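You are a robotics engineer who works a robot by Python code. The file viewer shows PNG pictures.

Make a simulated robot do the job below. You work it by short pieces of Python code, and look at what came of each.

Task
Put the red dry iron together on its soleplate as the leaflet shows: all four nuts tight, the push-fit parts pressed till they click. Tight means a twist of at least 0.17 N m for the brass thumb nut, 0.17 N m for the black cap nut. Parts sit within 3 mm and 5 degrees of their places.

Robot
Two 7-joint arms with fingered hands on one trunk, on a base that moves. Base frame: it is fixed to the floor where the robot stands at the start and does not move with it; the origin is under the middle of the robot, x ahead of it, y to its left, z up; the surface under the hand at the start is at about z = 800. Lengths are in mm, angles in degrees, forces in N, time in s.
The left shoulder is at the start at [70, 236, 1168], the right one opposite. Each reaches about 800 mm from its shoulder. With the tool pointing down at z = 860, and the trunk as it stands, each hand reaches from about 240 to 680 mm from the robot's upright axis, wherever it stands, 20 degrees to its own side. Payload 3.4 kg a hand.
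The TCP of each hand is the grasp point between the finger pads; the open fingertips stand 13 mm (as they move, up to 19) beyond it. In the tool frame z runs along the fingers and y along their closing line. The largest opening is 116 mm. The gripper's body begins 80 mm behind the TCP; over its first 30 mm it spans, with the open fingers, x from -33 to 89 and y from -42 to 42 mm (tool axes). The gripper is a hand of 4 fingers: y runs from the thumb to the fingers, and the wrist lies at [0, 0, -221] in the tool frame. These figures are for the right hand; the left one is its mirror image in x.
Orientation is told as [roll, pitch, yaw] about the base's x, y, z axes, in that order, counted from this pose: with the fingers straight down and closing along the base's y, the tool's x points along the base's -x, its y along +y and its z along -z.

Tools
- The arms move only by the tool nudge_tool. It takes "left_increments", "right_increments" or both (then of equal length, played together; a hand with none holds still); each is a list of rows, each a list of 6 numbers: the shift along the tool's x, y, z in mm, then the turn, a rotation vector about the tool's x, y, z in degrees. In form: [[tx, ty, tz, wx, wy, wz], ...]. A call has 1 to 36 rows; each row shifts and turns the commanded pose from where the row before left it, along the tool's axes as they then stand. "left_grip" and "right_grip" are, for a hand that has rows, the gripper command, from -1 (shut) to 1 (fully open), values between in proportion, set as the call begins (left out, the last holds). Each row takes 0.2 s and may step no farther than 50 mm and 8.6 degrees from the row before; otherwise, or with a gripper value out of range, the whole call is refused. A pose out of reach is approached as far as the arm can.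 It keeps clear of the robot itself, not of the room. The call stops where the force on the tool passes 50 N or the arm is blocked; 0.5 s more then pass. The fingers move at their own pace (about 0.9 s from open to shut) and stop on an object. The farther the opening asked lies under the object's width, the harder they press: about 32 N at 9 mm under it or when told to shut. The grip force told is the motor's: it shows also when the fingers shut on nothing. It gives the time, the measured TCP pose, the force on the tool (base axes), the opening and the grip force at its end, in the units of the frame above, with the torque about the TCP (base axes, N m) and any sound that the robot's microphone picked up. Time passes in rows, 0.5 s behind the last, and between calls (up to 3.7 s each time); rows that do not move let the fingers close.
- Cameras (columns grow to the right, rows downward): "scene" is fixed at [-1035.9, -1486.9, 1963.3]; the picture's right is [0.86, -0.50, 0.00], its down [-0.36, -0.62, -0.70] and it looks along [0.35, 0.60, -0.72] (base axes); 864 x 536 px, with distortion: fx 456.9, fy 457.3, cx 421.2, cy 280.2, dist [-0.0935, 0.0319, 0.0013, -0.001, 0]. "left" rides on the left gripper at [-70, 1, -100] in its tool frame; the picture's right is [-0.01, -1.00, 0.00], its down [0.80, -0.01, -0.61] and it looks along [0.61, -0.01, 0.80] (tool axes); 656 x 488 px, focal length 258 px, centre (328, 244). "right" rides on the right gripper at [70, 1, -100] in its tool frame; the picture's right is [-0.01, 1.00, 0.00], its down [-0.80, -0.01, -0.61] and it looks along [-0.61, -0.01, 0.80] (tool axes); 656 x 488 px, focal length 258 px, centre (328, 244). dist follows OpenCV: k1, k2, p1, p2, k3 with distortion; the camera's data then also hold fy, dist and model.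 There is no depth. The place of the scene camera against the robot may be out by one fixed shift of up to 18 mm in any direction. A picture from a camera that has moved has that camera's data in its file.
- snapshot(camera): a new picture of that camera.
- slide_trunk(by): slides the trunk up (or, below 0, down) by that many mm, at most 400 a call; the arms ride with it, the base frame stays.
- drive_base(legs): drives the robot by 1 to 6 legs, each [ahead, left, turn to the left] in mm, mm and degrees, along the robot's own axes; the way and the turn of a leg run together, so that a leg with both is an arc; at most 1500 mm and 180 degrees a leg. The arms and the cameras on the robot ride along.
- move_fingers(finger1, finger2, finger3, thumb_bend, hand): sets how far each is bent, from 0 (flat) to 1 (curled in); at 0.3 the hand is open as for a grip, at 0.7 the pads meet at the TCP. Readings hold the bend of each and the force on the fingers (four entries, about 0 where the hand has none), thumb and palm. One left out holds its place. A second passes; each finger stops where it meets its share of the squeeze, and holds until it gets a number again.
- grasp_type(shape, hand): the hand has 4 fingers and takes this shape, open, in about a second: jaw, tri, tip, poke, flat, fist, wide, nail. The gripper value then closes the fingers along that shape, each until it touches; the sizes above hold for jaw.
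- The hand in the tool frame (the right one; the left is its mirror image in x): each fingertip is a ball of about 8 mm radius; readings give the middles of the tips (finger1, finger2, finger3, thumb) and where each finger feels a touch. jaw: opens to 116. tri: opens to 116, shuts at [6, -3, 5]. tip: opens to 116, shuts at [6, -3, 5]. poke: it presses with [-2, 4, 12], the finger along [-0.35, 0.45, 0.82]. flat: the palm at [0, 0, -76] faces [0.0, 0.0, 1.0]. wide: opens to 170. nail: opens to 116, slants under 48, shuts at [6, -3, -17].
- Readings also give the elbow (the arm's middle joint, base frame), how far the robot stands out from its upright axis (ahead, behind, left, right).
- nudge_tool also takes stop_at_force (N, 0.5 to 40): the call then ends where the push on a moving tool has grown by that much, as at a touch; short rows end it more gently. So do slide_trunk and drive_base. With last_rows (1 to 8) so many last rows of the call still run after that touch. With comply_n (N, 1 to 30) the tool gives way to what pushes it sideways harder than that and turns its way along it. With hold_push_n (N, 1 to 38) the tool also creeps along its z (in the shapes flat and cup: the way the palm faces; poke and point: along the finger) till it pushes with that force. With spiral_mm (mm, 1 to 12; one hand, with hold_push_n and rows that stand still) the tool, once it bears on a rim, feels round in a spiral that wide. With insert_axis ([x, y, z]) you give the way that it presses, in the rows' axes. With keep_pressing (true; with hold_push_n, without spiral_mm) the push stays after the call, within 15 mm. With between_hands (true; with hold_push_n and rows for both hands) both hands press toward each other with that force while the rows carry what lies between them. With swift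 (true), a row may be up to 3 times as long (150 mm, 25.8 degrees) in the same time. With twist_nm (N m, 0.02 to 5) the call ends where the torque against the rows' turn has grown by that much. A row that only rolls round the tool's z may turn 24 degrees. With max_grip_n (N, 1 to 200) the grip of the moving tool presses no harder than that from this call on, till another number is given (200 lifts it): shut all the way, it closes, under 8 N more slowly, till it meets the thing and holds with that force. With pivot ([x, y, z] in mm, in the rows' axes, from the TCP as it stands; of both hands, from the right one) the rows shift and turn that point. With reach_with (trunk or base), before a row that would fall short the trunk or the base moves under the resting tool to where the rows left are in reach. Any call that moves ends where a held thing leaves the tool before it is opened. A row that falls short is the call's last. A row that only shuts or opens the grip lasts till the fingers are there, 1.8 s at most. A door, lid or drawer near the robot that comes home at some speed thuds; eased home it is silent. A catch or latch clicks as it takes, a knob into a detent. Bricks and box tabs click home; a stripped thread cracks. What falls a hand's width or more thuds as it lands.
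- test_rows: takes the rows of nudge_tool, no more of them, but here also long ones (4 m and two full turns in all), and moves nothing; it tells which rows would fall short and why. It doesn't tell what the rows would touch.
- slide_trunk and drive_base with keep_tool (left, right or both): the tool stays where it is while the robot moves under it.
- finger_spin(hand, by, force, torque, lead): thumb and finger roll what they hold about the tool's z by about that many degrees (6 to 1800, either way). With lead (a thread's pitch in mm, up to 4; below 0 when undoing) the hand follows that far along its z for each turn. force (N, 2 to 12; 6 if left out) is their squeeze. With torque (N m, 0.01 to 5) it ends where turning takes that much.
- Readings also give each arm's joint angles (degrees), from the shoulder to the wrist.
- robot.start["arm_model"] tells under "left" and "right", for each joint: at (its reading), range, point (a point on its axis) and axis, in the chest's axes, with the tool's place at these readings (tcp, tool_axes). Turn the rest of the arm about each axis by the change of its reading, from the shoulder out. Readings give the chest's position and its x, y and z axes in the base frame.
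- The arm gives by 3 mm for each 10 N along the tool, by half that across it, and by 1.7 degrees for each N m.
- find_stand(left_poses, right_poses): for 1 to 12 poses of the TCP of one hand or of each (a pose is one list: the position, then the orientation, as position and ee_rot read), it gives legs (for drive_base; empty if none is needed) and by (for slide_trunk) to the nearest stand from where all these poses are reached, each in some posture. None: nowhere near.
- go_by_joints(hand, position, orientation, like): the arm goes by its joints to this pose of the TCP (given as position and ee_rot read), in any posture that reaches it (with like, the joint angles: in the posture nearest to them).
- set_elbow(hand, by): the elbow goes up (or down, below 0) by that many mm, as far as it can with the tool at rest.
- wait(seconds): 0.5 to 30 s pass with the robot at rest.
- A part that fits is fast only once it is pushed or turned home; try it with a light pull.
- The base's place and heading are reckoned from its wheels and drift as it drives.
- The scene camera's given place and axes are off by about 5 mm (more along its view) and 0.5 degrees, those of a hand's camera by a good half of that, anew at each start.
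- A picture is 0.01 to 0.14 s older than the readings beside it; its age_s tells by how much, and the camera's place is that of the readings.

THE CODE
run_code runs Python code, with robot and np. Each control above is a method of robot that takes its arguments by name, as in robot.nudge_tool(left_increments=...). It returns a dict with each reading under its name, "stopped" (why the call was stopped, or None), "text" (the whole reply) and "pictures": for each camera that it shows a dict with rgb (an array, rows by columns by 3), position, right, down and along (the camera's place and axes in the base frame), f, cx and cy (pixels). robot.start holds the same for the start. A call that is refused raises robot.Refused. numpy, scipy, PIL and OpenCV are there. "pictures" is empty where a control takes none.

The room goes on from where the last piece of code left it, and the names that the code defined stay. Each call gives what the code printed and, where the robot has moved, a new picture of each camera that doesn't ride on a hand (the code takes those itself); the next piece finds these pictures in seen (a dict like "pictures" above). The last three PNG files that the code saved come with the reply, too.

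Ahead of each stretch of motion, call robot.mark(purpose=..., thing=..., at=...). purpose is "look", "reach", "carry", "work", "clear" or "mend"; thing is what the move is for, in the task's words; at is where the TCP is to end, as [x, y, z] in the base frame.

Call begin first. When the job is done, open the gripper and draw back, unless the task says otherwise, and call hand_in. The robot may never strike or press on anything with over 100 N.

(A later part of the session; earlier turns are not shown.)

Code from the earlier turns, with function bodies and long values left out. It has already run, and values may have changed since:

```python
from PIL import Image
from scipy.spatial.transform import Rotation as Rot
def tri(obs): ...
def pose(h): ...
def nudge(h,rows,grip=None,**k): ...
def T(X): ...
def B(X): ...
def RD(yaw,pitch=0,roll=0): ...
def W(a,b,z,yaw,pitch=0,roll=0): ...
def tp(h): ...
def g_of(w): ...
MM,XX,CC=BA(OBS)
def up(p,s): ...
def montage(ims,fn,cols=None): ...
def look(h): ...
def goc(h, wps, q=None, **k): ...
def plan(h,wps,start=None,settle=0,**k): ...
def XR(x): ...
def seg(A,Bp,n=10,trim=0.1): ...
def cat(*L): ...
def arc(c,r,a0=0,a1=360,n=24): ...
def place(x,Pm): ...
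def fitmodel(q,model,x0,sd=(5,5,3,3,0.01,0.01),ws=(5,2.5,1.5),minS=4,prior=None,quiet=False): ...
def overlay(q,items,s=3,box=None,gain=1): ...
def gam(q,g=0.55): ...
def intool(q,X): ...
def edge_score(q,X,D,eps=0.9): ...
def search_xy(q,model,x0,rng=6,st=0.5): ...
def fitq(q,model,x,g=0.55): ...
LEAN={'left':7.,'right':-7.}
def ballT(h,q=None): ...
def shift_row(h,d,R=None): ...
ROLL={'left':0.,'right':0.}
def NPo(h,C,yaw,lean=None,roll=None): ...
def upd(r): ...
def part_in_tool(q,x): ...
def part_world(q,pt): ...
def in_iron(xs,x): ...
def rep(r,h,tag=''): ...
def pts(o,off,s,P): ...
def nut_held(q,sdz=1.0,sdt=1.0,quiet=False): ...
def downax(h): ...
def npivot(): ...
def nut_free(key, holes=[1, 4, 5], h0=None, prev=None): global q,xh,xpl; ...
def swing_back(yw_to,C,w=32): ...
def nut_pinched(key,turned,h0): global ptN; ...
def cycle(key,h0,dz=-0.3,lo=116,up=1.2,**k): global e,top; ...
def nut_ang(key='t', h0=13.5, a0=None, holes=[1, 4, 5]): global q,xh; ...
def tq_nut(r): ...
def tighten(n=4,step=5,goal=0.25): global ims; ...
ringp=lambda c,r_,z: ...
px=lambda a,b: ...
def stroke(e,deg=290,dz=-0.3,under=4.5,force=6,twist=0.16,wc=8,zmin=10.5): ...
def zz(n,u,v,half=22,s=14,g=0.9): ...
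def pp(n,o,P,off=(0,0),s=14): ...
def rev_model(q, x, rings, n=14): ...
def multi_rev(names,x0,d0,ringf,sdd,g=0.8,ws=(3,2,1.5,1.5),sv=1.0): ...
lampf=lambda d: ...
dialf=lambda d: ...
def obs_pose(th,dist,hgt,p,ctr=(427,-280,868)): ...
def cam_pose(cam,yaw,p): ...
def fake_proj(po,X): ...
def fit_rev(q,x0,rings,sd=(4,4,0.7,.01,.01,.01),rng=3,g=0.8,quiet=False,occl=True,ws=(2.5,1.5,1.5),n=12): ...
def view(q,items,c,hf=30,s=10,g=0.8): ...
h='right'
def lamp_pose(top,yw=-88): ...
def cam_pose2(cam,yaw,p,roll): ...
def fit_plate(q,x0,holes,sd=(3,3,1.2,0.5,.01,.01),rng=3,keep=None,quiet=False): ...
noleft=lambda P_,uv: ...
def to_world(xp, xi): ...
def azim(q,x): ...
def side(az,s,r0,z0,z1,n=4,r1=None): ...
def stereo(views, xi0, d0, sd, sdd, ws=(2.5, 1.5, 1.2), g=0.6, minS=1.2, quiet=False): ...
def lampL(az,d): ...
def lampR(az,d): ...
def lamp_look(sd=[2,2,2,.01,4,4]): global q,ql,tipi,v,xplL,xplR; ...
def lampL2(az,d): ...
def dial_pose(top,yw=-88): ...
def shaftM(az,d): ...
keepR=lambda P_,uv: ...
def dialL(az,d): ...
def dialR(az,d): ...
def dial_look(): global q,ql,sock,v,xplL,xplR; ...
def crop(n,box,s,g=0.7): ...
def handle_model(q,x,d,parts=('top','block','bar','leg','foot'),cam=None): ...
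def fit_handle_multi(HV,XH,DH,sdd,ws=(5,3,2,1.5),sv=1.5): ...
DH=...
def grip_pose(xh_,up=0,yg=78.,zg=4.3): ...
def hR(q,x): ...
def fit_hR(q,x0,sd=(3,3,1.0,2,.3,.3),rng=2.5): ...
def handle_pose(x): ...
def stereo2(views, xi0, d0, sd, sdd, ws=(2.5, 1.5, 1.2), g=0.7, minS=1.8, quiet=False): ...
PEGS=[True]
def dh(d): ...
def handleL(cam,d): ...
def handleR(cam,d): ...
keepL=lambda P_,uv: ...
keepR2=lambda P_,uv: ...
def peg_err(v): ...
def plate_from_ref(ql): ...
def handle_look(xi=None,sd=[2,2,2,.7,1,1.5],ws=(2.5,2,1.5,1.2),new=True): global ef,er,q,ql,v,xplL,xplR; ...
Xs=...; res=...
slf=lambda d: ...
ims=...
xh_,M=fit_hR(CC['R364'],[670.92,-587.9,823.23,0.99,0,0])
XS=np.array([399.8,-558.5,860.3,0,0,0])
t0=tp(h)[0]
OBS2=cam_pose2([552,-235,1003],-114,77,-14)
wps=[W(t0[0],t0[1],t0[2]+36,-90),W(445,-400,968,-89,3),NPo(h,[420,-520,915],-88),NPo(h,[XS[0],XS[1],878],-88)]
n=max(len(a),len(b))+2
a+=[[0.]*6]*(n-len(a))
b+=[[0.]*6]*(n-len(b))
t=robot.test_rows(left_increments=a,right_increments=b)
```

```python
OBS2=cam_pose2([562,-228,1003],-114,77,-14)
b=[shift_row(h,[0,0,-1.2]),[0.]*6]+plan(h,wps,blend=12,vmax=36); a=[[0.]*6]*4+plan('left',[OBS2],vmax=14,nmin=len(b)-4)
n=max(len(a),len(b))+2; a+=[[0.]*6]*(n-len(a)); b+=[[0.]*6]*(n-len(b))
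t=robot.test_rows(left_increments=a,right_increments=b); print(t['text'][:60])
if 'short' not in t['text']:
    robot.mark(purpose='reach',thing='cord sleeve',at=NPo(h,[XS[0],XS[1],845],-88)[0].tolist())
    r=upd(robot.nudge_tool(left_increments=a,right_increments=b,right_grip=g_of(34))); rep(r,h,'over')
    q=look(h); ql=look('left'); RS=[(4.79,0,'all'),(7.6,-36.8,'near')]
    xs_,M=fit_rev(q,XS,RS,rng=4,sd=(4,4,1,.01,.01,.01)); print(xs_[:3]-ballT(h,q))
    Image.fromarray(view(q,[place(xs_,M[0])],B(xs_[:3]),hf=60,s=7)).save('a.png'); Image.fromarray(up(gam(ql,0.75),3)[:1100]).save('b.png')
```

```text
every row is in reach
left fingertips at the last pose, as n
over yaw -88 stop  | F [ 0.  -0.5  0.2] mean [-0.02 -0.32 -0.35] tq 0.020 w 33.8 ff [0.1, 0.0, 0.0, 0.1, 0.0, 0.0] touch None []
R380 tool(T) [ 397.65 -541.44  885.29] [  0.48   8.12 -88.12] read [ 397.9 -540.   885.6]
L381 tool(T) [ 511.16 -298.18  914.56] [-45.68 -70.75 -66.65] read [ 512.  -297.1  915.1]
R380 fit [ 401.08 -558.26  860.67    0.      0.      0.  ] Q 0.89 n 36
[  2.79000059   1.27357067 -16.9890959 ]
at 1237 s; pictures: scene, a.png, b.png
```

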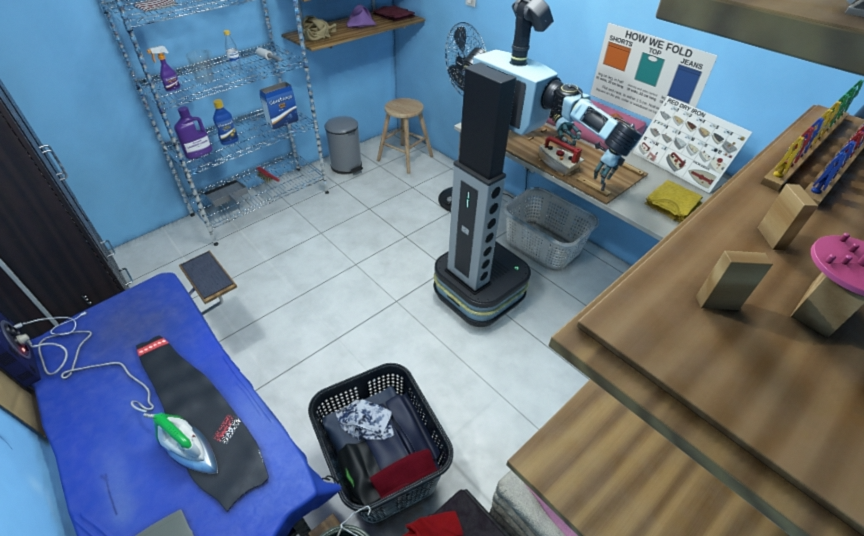

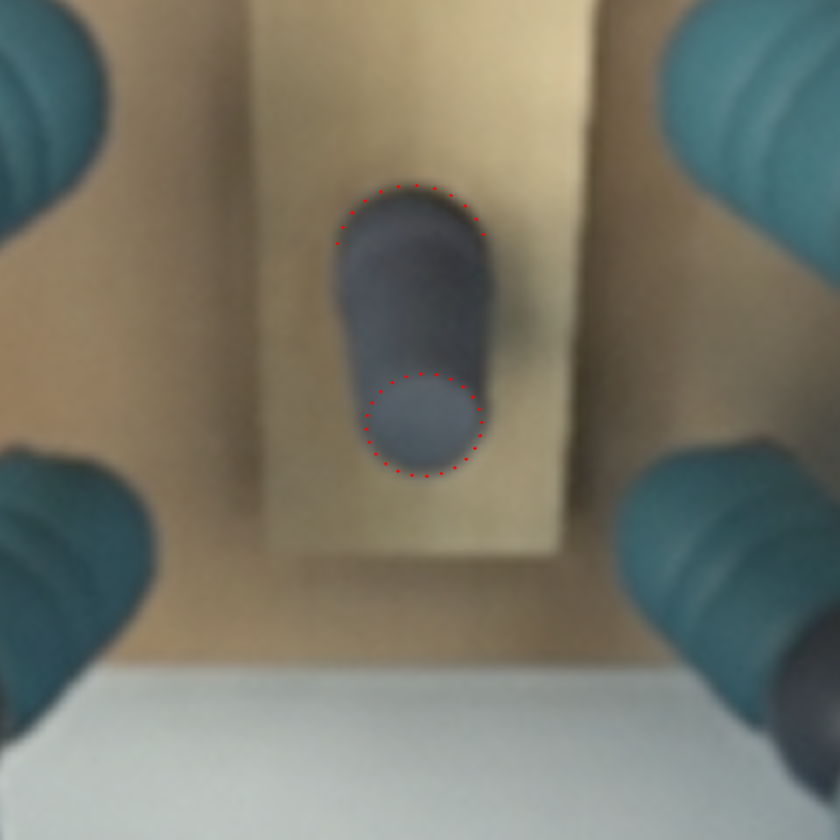

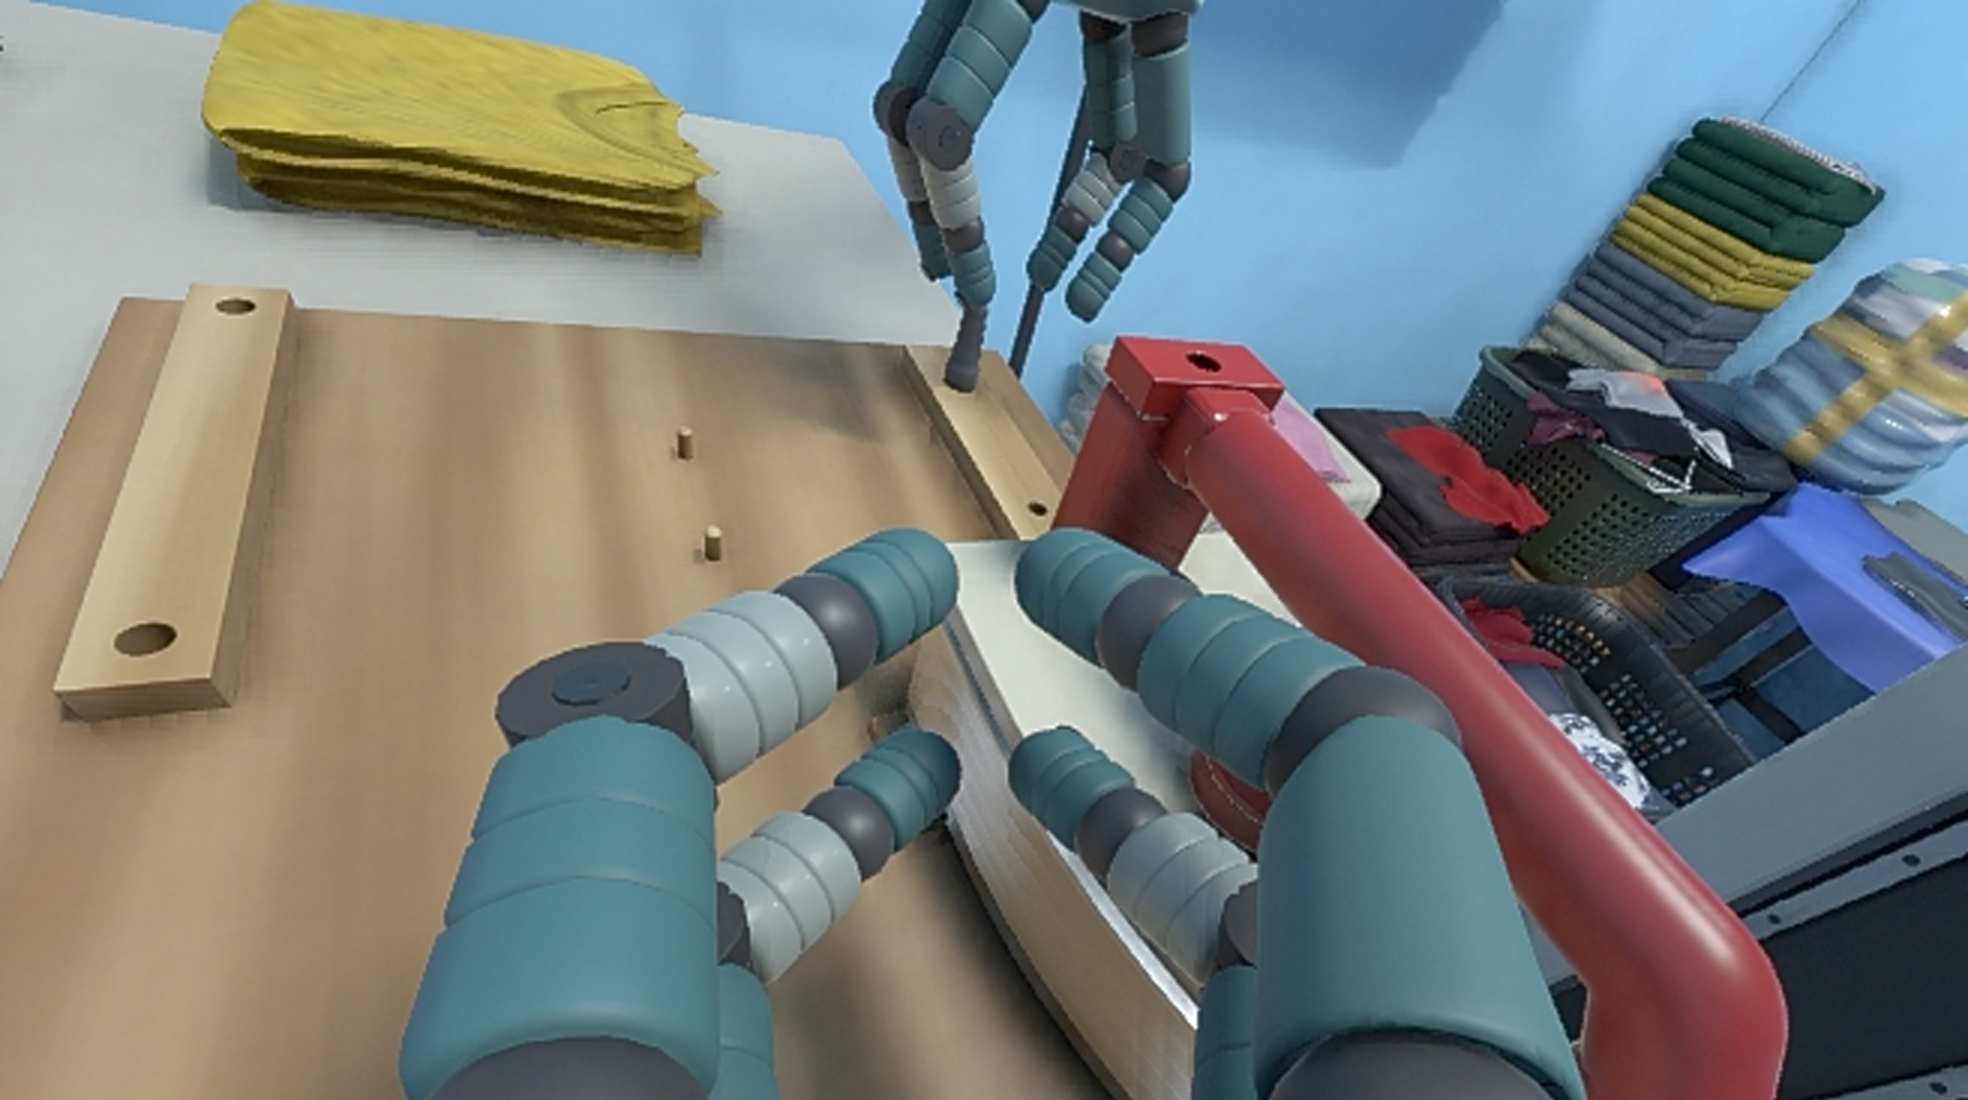

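```python
QL1=ql
Cs=np.r_[xs_[:2],xs_[2]-15.5]
r=goc(h,[NPo(h,Cs+[0,0,18],-88),NPo(h,Cs,-88)],q,pk=dict(vmax=14,blend=4,settle=2),grip=g_of(22)); rep(r,h,'down')
q=look(h); xs_,M=fit_rev(q,xs_,RS,rng=3,sd=(4,4,0.7,.01,.01,.01)); e=np.r_[xs_[:2],xs_[2]-15.5]-ballT(h,q); print(e,r['right_fingertips'])
Image.fromarray(view(q,[place(xs_,M[0])],B(xs_[:3]-[0,0,15]),hf=55,s=8)).save('a.png')
```

```text
down yaw -88 stop  | F [ 0.7  0.3 -0.6] mean [ 0.17  0.09 -0.26] tq -0.032 w 22.0 ff [0.0, 0.0, 0.0, 0.0, 0.1, 0.1] touch None []
R382 tool(T) [ 401.28 -538.04  854.4 ] [ -0.06   7.9  -87.75] read [ 400.1 -539.   854.1]
R382 fit [ 400.72 -558.01  861.54    0.      0.      0.  ] Q 0.94 n 36
[-1.26569947 -1.84305443 -0.79140832] [[18.6, 18.7, 4.2], [-19.2, 18.9, 5.3], [-19.3, -18.6, 5.0], [18.2, -19.1, 5.6]]
at 1239 s; pictures: scene, a.png
```

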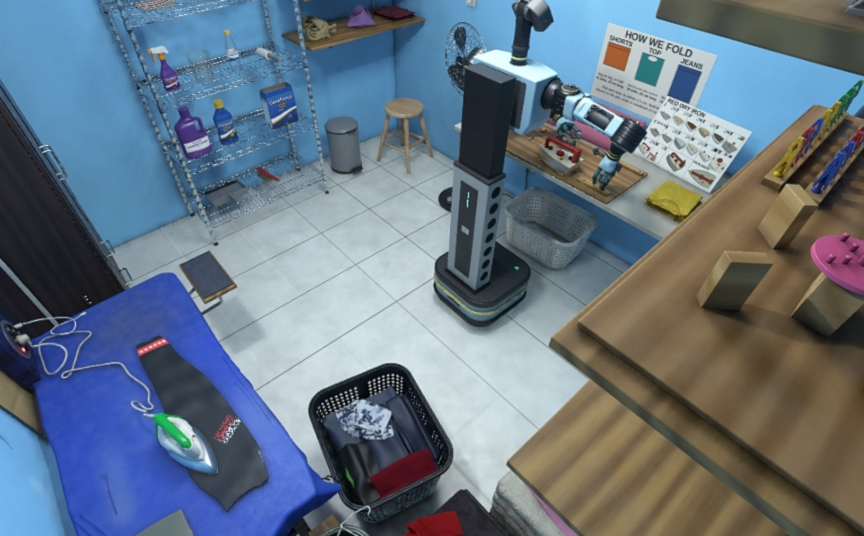

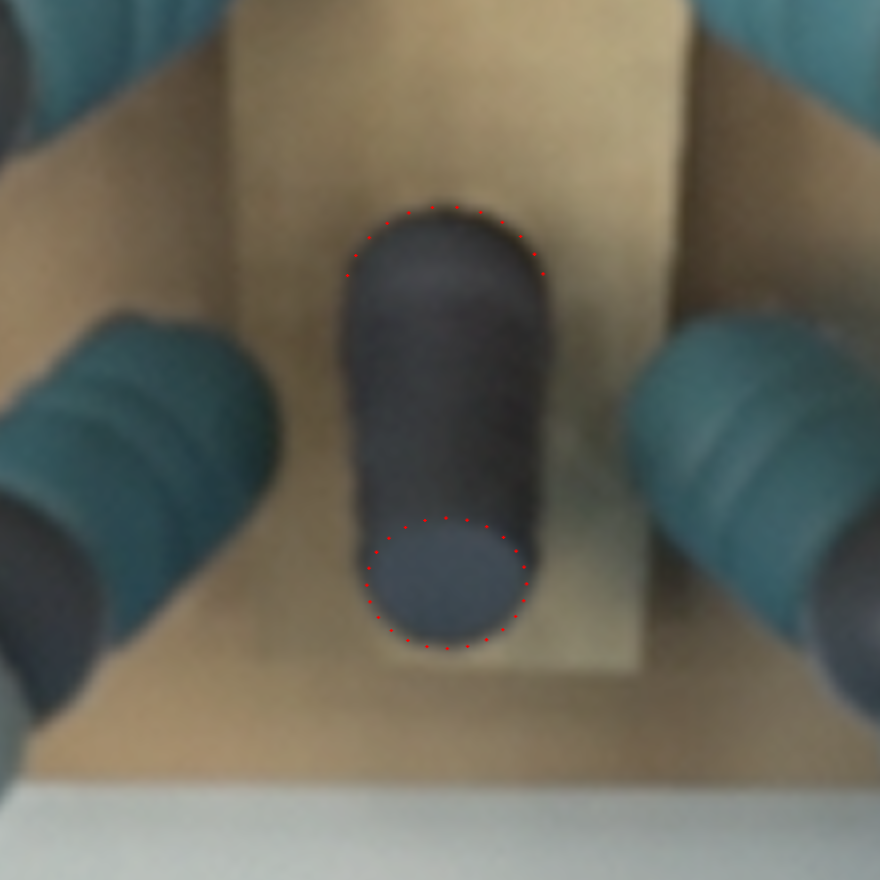

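```python
r=nudge(h,[shift_row(h,[-0.7,-1.7,-0.5])]+[[0.]*6]*5,g_of(2),max_grip_n=6.5); rep(r,h,'pinch'); print(r['right_fingertips'])
q=look(h); xs_,M=fit_rev(q,xs_,RS,rng=2,sd=(4,4,0.5,.01,2,2)); print(intool(q,place(xs_,[0,0,-15.5])))
Image.fromarray(view(q,[place(xs_,M[0])],B(xs_[:3]-[0,0,15]),hf=55,s=8)).save('a.png')
```

```text
pinch yaw -88 stop  | F [ 0.7 -0.1  0.2] mean [-0.17  0.17  0.35] tq -0.012 w 0.8 ff [0.1, 5.6, 5.5, 0.1, 0.0, 0.1] touch [None, [-18.7, 6.9, 4.9], [-19.4, -7.1, 5.2], None] []
[[19.4, 8.2, 4.2], [-19.1, 12.7, 3.0], [-19.5, -12.6, 3.8], [17.6, -4.5, 4.6]]
R383 tool(T) [ 401.48 -540.27  853.12] [  0.     7.97 -87.86] read [ 401.2 -540.   852.9]
R383 fit [ 401.22 -559.27  861.27    0.      0.88    0.11] Q 0.94 n 36
[-19.58209887  -0.99101691   4.67761426]
at 1241 s; pictures: scene, a.png
```

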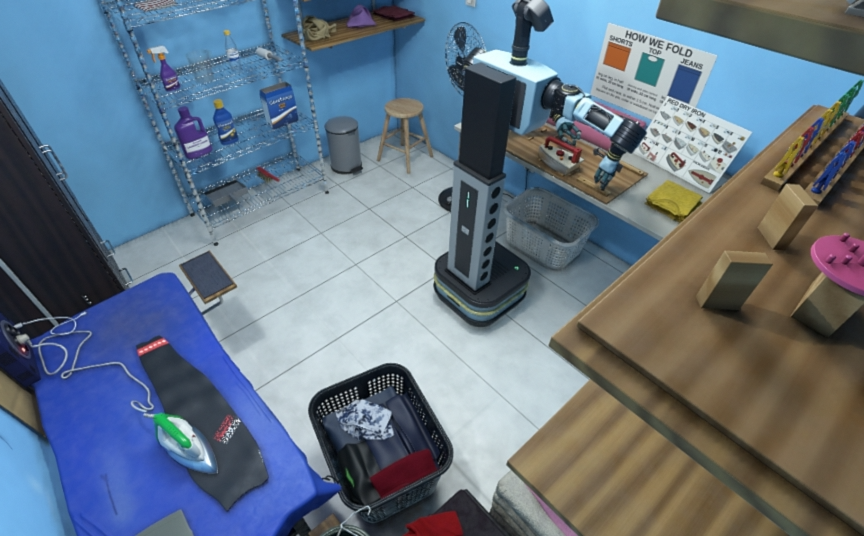

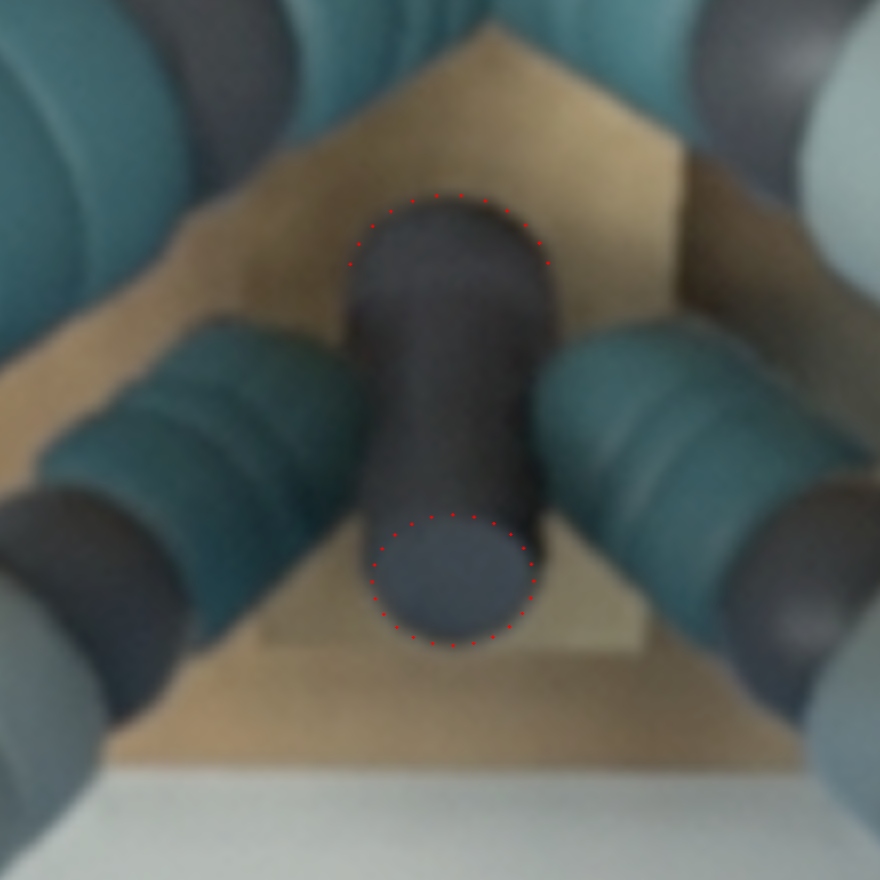

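```python
ptS=part_in_tool(q,xs_)
def sleeve_pose(top,yw=-88): R=RD(yw,LEAN[h],ROLL[h]); return (B(top)-R@ptS[0],R)
HS=np.array([425.9,-379.9,929.8])
wps=[sleeve_pose(xs_[:3]+[0,0,24]),sleeve_pose([432,-490,955]),sleeve_pose([434,-420,992]),sleeve_pose(HS+[1,-3,61]),sleeve_pose(HS+[0,0,52])]
rows=plan(h,wps,start=q['tool'],blend=12,vmax=32,settle=2); t=robot.test_rows(right_increments=rows); print(len(rows),t['text'][:200])
if 'short' not in t['text']:
    robot.mark(purpose='carry',thing='cord sleeve',at=sleeve_pose(HS+[0,0,37])[0].tolist())
    r=nudge(h,rows); rep(r,h,'carry'); print(r['right_joint angles'])
    q=look(h); ql=look('left')
    Image.fromarray(overlay(gam(q,0.7),[],s=5,box=(230,100,430,300))).save('a.png')
    Image.fromarray(overlay(gam(ql,0.7),[],s=6,box=(330,0,510,180))).save('b.png')
```

```text
12 every row is in reach
right fingertips at the last pose, as now bent (base frame): [[485.0, -263.0, 972.0], [496.0, -299.0, 967.0], [472.0, -304.0, 967.0], [473.0, -266.0, 972.0]]
carry yaw -88 stop  | F [-1.3  0.2 -0.2] mean [ 0.44  0.11 -0.4 ] tq 0.033 w 0.9 ff [0.1, 5.4, 5.5, 0.0, 0.0, 0.0] touch [None, [-19.1, 6.9, 5.9], [-20.2, -6.6, 4.9], None] []
[98.9, 69.9, -110.0, 141.3, 85.5, -73.0, 69.2]
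R384 tool(T) [ 425.49 -362.28  974.28] [ -0.13   7.81 -88.25] read [ 426.  -361.   973.9]
L385 tool(T) [ 511.12 -298.05  914.54] [-45.64 -70.75 -66.68] read [ 512.1 -297.1  915.1]
at 1244 s; pictures: scene, a.png, b.png
```

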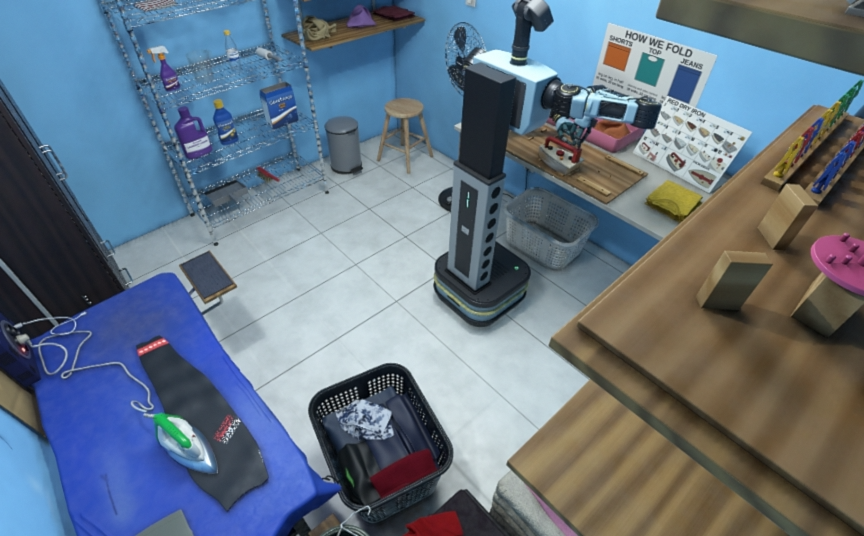

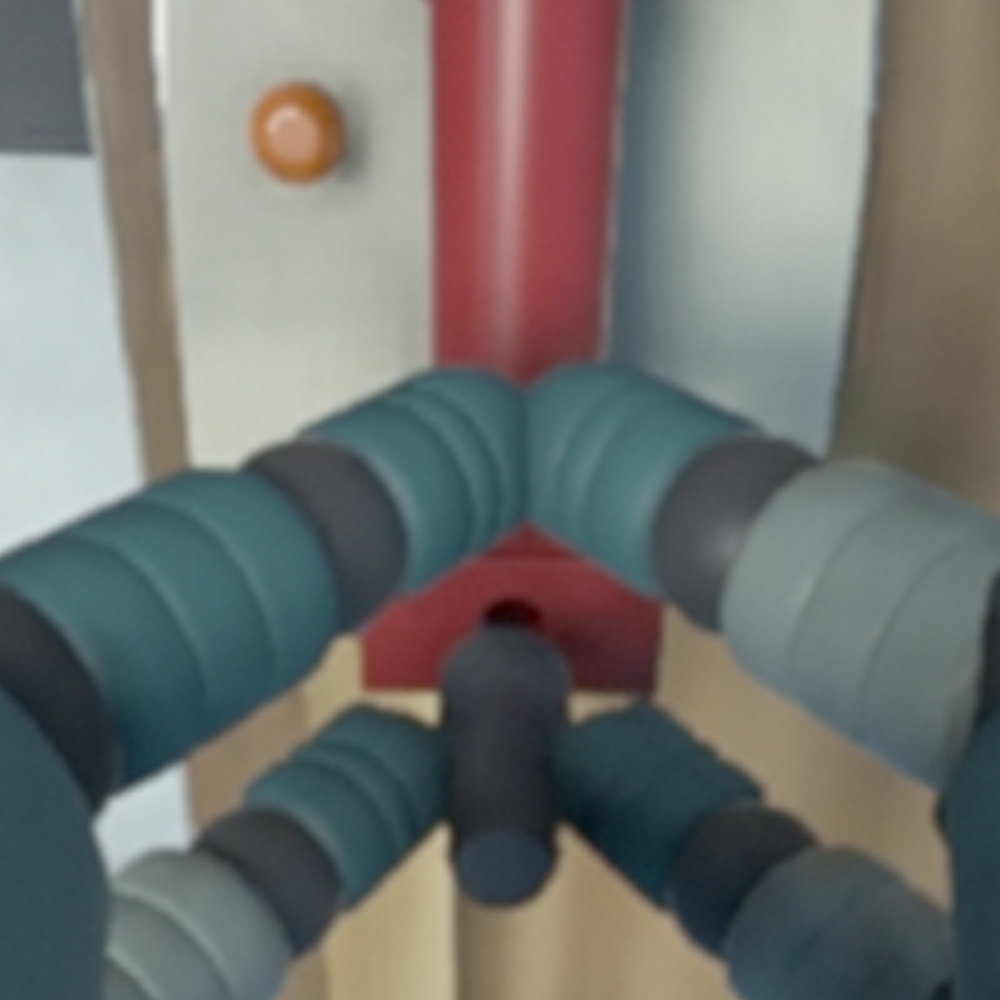

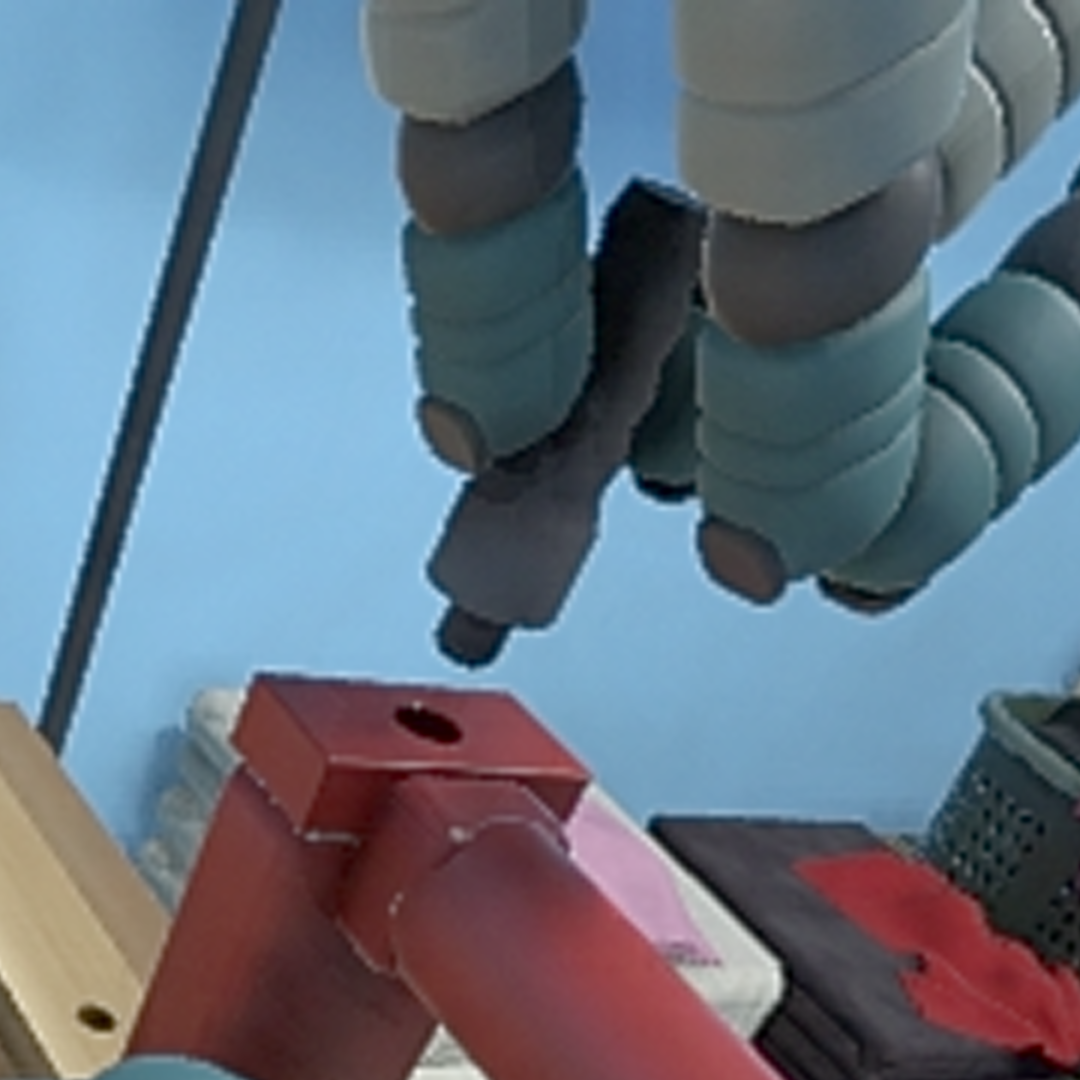

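```python
Wb,Db=19.85,9.95
def blockL(hole=True):
    L=[seg([Wb,-Db,0],[-Wb,-Db,0],10),seg([Wb,-Db,0],[Wb,Db,0],5),seg([-Wb,-Db,0],[-Wb,Db,0],5),seg([Wb,Db,0],[-Wb,Db,0],10),seg([Wb,-Db,-1],[Wb,-Db,-7],3),seg([-Wb,Db,-1],[-Wb,Db,-6],3)]
    if hole: L.append(arc([0,0,0],4.1,n=14))
    return cat(*L)
def blockR(hole=True):
    L=[seg([Wb,-Db,0],[10,-Db,0],4),seg([-Wb,-Db,0],[-10,-Db,0],4),seg([Wb,-Db,0],[Wb,1.5,0],5),seg([-Wb,-Db,0],[-Wb,0,0],5),seg([-5,Db,0],[7,Db,0],4)]
    if hole: L.append(arc([0,0,0],4.1,35,145,6))
    for s in (1,-1): L.append(seg([s*10.6,45,-9.3],[s*10.6,90,-9.3],6))
    return cat(*L)
def fit_simple(q,M,x0,sd,rng=3,g=0.7):
    x0=np.array(x0,float); G=gam(q,g); x=search_xy(G,M,x0,rng,0.4) if rng else x0; x=fitmodel(G,M,x,sd=sd,ws=(2.5,1.5,1.2),prior=np.r_[x[:2],x0[2:]],minS=1.5,quiet=True); print(q['name'],'fit',x.round(2),'Q %.2f'%fitq(q,M,x)); return x
xbL=fit_simple(ql,blockL(),np.r_[HS,0,0,0],(3,3,2,.4,.4,.4),rng=4); xbR=fit_simple(q,blockR(),np.r_[HS,0,0,0],(3,3,1,.5,.2,.2),rng=4)
def sleeveL(az,d):
    rp,Lp,Hs=d; L=[side(az,1,7.55,-Hs+.7,-Hs+9,5),side(az,-1,7.55,-Hs+.7,-Hs+8,5),arc([0,0,-Hs],7.55,az-80,az+80,9),arc([0,0,0],4.79,az+180-20,az+180+70,5),side(az,-1,5.1,-1,-9,4,r1=5.4),side(az,1,5.6,-12,-18,3,r1=5.8)]
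    if PEGS[0]: L+=[arc([0,0,-Hs-Lp],rp,az-70,az+70,7),side(az,1,rp,-Hs-2,-Hs-Lp+1,3),side(az,-1,rp,-Hs-2,-Hs-Lp+1,3)]
    return cat(*L)
def sleeveR(az,d): return cat(arc([0,0,0],4.79,0,345,24),arc([0,0,-d[2]],7.6,az-85,az+85,13))
PEGS[0]=True
x=part_world(q,ptS); xi0=np.r_[in_iron(xbR,x),0,x[4:]]; print(xi0)
v,P_=stereo([(ql,xbL,sleeveL),(q,xbR,sleeveR)],xi0,[3.2,6,36.8],[2,2,2,.01,3,3],[.5,1.5,.4],ws=(3,2,1.5,1.2),g=0.7)
def speg(v):
    Qi=Rot.from_euler('zxy',v[3:6],degrees=True).as_matrix(); t_=v[:3]+Qi@[0,0,-v[8]-v[7]]; print('peg tip vs hole',t_.round(2),'collar',(v[:3]+Qi@[0,0,-v[8]]).round(2)); return t_
tipi=speg(v)
montage([view(ql,[P_[0],place(xbL,blockL()[0])],place(xbL,[0,0,22]),60,7,0.7),view(q,[P_[1],place(xbR,blockR()[0])],place(xbR,[0,0,15]),60,7,0.7)],'a.png')
```

```text
L385 fit [ 425.13 -381.01  929.53    0.24   -0.32    0.17] Q 0.94
R384 fit [ 426.41 -381.52  927.97    0.11    0.05    0.05] Q 0.95
[-1.32837622  0.31373892 54.51727601  0.          0.71267929  0.23124084]
stereo [-1.48 -1.42 52.3  -0.    1.79 -1.11  4.19  1.28 37.28] +- [0.05 0.06 0.06 0.01 0.16 0.14 0.11 0.13 0.09]
peg tip vs hole [-0.73 -0.21 13.75] collar [-0.75 -0.25 15.04]
at 1244 s; pictures: a.png
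```

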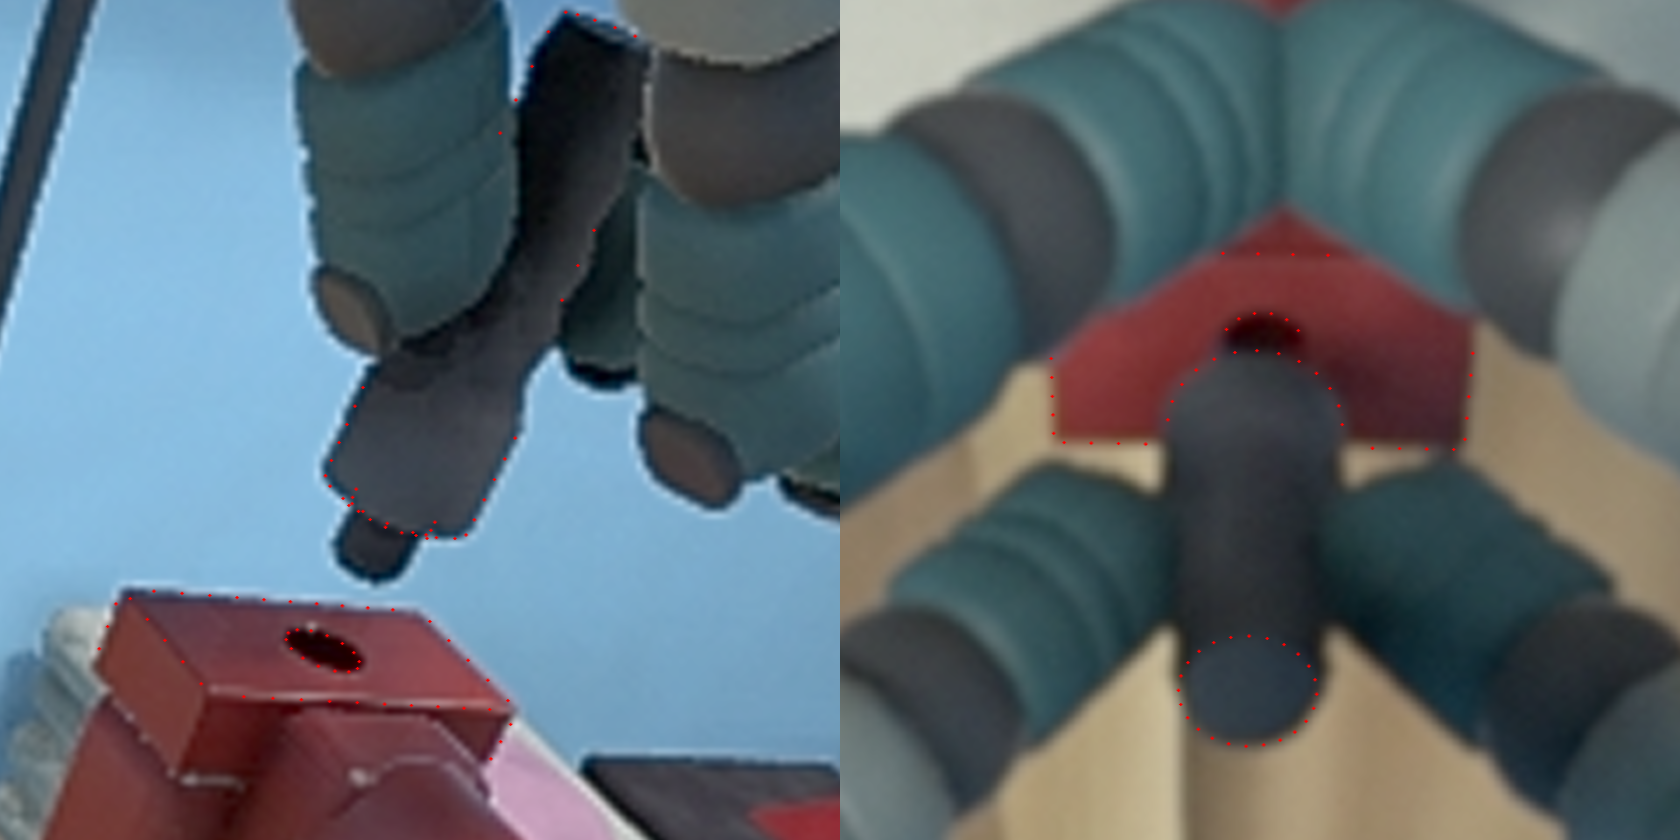

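```python
v,P_=stereo([(ql,xbL,sleeveL),(q,xbR,sleeveR)],v[:6],[3.6,6.2,37.2],[2,2,2,.01,3,3],[.5,1.0,.4],ws=(2,1.5,1.2),g=0.7); tipi=speg(v)
dS=v[6:].copy(); ptS=part_in_tool(q,to_world(xbR,v[:6]))
def sleeve_look(xi=None,sd=[2,2,2,.01,2,2]):
    global q,ql,xbL,xbR,v,tipi
    q=look(h); ql=look('left')
    xbL=fit_simple(ql,blockL(False) if not PEGS[0] else blockL(False),xbL,(1,1,.7,.1,.1,.1),rng=1.2); xbR=fit_simple(q,blockR(False),xbR,(3,3,0.7,.3,.1,.1),rng=2.4)
    x=part_world(q,ptS); xi0=np.r_[in_iron(xbR,x),0,x[4:]] if xi is None else xi; print('tool alone',np.round(xi0,2))
    v,P_=stereo([(ql,xbL,sleeveL),(q,xbR,sleeveR)],xi0,dS,sd,[.05,.05,.05],ws=(2.5,2,1.5,1.2),g=0.7); tipi=speg(v)
    montage([view(ql,[P_[0],place(xbL,blockL()[0])],place(xbL,[0,0,14]),42,10,0.7),view(q,[P_[1],place(xbR,blockR()[0])],place(xbR,[0,0,15]),60,7,0.7)],'a.png')
if 5<dS[1]<8 and np.abs(tipi[:2]).max()<2.5:
    d=np.r_[-tipi[:2],1.8-tipi[2]]
    r=nudge(h,[shift_row(h,d*[0.6,0.6,0.5]),shift_row(h,d*[0.4,0.4,0.5])]+[[0.]*6]*2); rep(r,h,'hover')
    sleeve_look()
```

```text
stereo [-1.48 -1.41 52.3  -0.    1.66 -1.2   3.78  6.23 37.33] +- [0.05 0.07 0.06 0.01 0.15 0.14 0.09 0.13 0.09]
peg tip vs hole [-0.57 -0.15  8.76] collar [-0.7  -0.33 14.99]
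hover yaw -88 stop  | F [0.9 0.5 0.5] mean [ 0.17 -0.22 -0.69] tq -0.026 w 0.9 ff [0.0, 5.5, 5.3, 0.1, 0.0, 0.0] touch [None, [-19.3, 6.6, 4.7], [-19.6, -7.2, 5.6], None] []
R386 tool(T) [ 424.86 -361.62  966.95] [ -0.13   7.94 -88.24] read [ 425.7 -361.1  966.9]
L387 tool(T) [ 511.22 -298.08  914.55] [-45.64 -70.76 -66.68] read [ 512.1 -297.1  915.2]
L387 fit [ 424.92 -381.33  929.55    0.26   -0.36    0.17] Q 0.83
R386 fit [ 425.07 -379.36  927.43    0.21    0.04    0.07] Q 0.79
tool alone [-0.79 -2.94 45.46  0.    1.85 -1.13]
stereo [-0.89 -3.2  45.13 -0.    3.33 -0.56  3.78  6.22 37.33] +- [0.06 0.07 0.07 0.01 0.16 0.15 0.04 0.05 0.05]
peg tip vs hole [-0.46 -0.66  1.65] collar [-0.52 -1.02  7.87]
at 1245 s; pictures: scene, a.png
```

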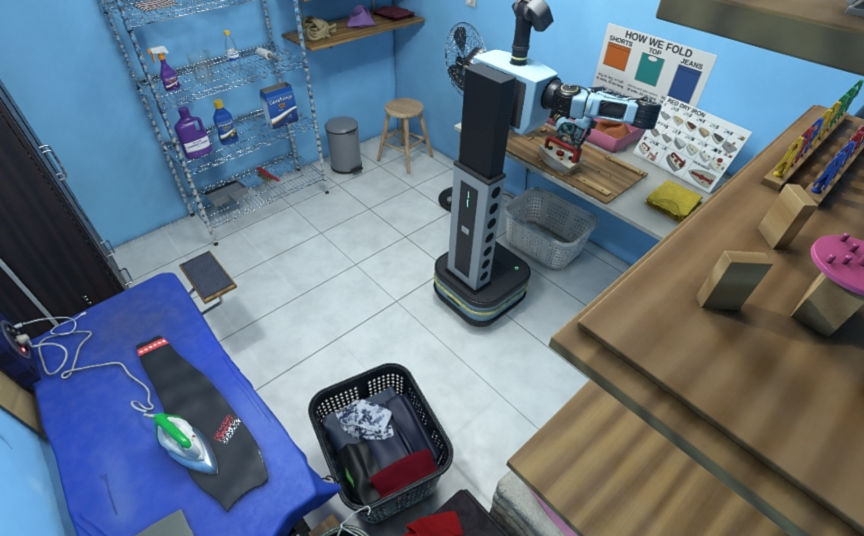

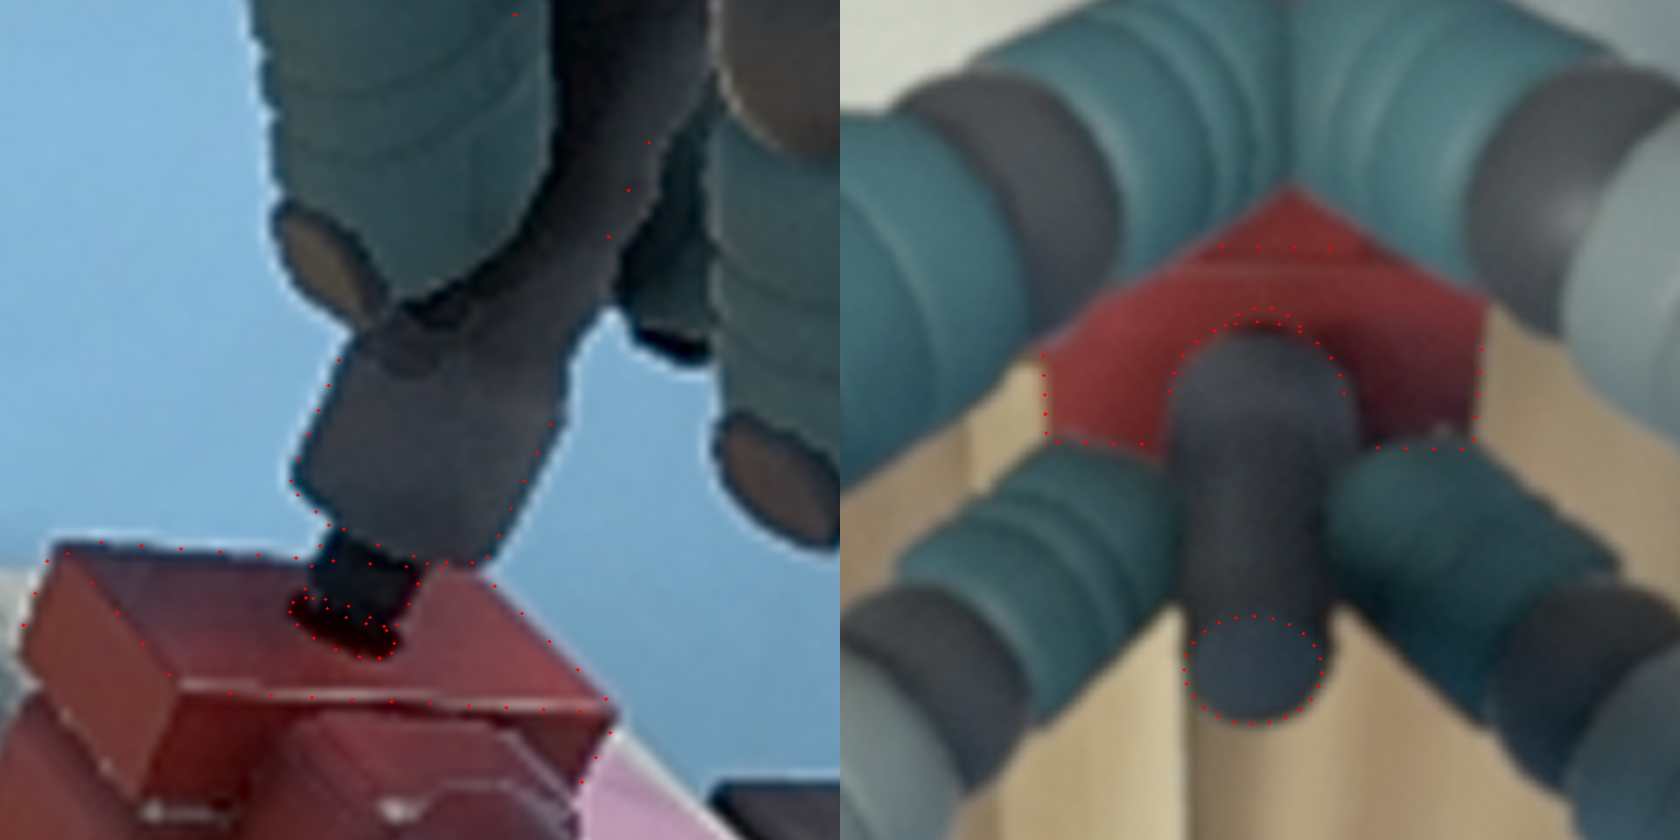

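```python
def blockR(hole=False):
    L=[seg([Wb,-7,0],[Wb,3,0],5),seg([-Wb,-7,0],[-Wb,-1,0],4),seg([-7,Db,0],[8,Db,0],8)]
    for s in (1,-1): L.append(seg([s*10.6,45,-9.3],[s*10.6,90,-9.3],6))
    return cat(*L)
xbR=fit_simple(q,blockR(),np.array([425.1,-381.3,927.8,0.15,0,0]),(2,2,0.4,.3,.1,.1),rng=0.8)
x=part_world(q,ptS); xi0=np.r_[in_iron(xbR,x),0,x[4:]]; print('tool alone',xi0.round(2))
v,P_=stereo([(ql,xbL,sleeveL),(q,xbR,sleeveR)],xi0,dS,[2,2,2,.01,2,2],[.05,.05,.05],ws=(2,1.5,1.2),g=0.7); tipi=speg(v)
montage([view(ql,[P_[0],place(xbL,blockL()[0])],place(xbL,[0,0,14]),42,10,0.7),view(q,[P_[1],place(xbR,blockR()[0])],place(xbR,[0,0,15]),60,7,0.7)],'a.png')
```

```text
R386 fit [ 425.06 -380.87  927.61    0.05   -0.01    0.01] Q 0.90
tool alone [-0.71 -1.47 45.28  0.    1.85 -1.13]
stereo [-0.83 -1.34 45.45 -0.    2.05 -1.38  3.78  6.22 37.32] +- [0.06 0.07 0.07 0.01 0.16 0.15 0.04 0.05 0.05]
peg tip vs hole [0.21 0.22 1.95] collar [ 0.06 -0.01  8.16]
at 1245 s; pictures: a.png
```

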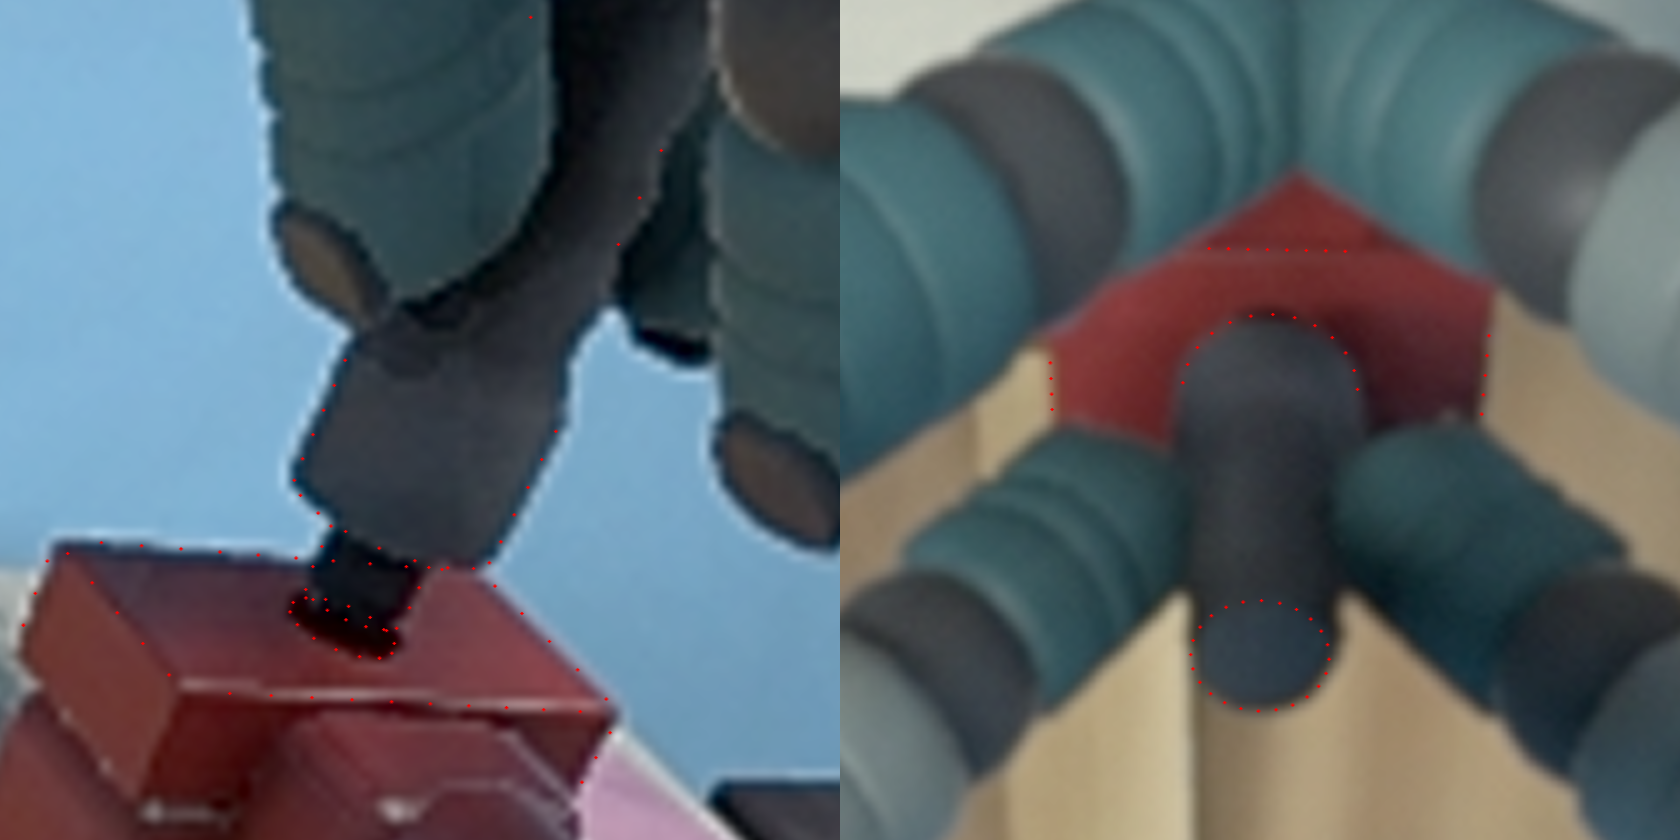

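```python
robot.mark(purpose='work',thing='cord sleeve',at=sleeve_pose(HS+[0,0,37])[0].tolist())
r=nudge(h,[[0.]*6]*3+[shift_row(h,[0.25,0.4,0])]+[[0.]*6]*7,hold_push_n=3.5,insert_axis=downax(h)); rep(r,h,'press'); print(r['right_fingertips'])
PEGS[0]=False; sleeve_look()
```

```text
|| heard: snap
press yaw -88 stop  | F [1.  0.7 2.6] mean [0.31 0.78 1.17] tq -0.029 w 0.9 ff [0.0, 6.7, 5.8, 0.0, 0.1, 0.0] touch [None, [-18.9, 7.7, 4.9], [-20.4, -6.9, 4.5], None] ['heard: snap']
[[19.4, 8.2, 4.2], [-19.1, 12.7, 3.0], [-19.5, -12.6, 3.8], [17.6, -4.5, 4.6]]
R388 tool(T) [ 425.5  -361.08  960.36] [  0.14   7.73 -88.15] read [ 426.9 -359.9  960.6]
L389 tool(T) [ 511.09 -297.78  914.67] [-45.65 -70.78 -66.67] read [ 512.  -296.8  915.3]
L389 fit [ 424.94 -381.17  929.56    0.26   -0.37    0.16] Q 0.92
R388 fit [ 425.38 -381.88  928.28    0.1    -0.03    0.01] Q 0.86
tool alone [-0.4   0.08 38.08  0.    1.65 -1.41]
stereo [-0.15 -0.24 37.83  0.    0.73 -0.28  3.78  6.23 37.34] +- [0.06 0.07 0.08 0.01 0.15 0.15 0.05 0.05 0.05]
peg tip vs hole [ 0.07  0.31 -5.74] collar [0.04 0.23 0.5 ]
at 1247 s; pictures: scene, a.png
```

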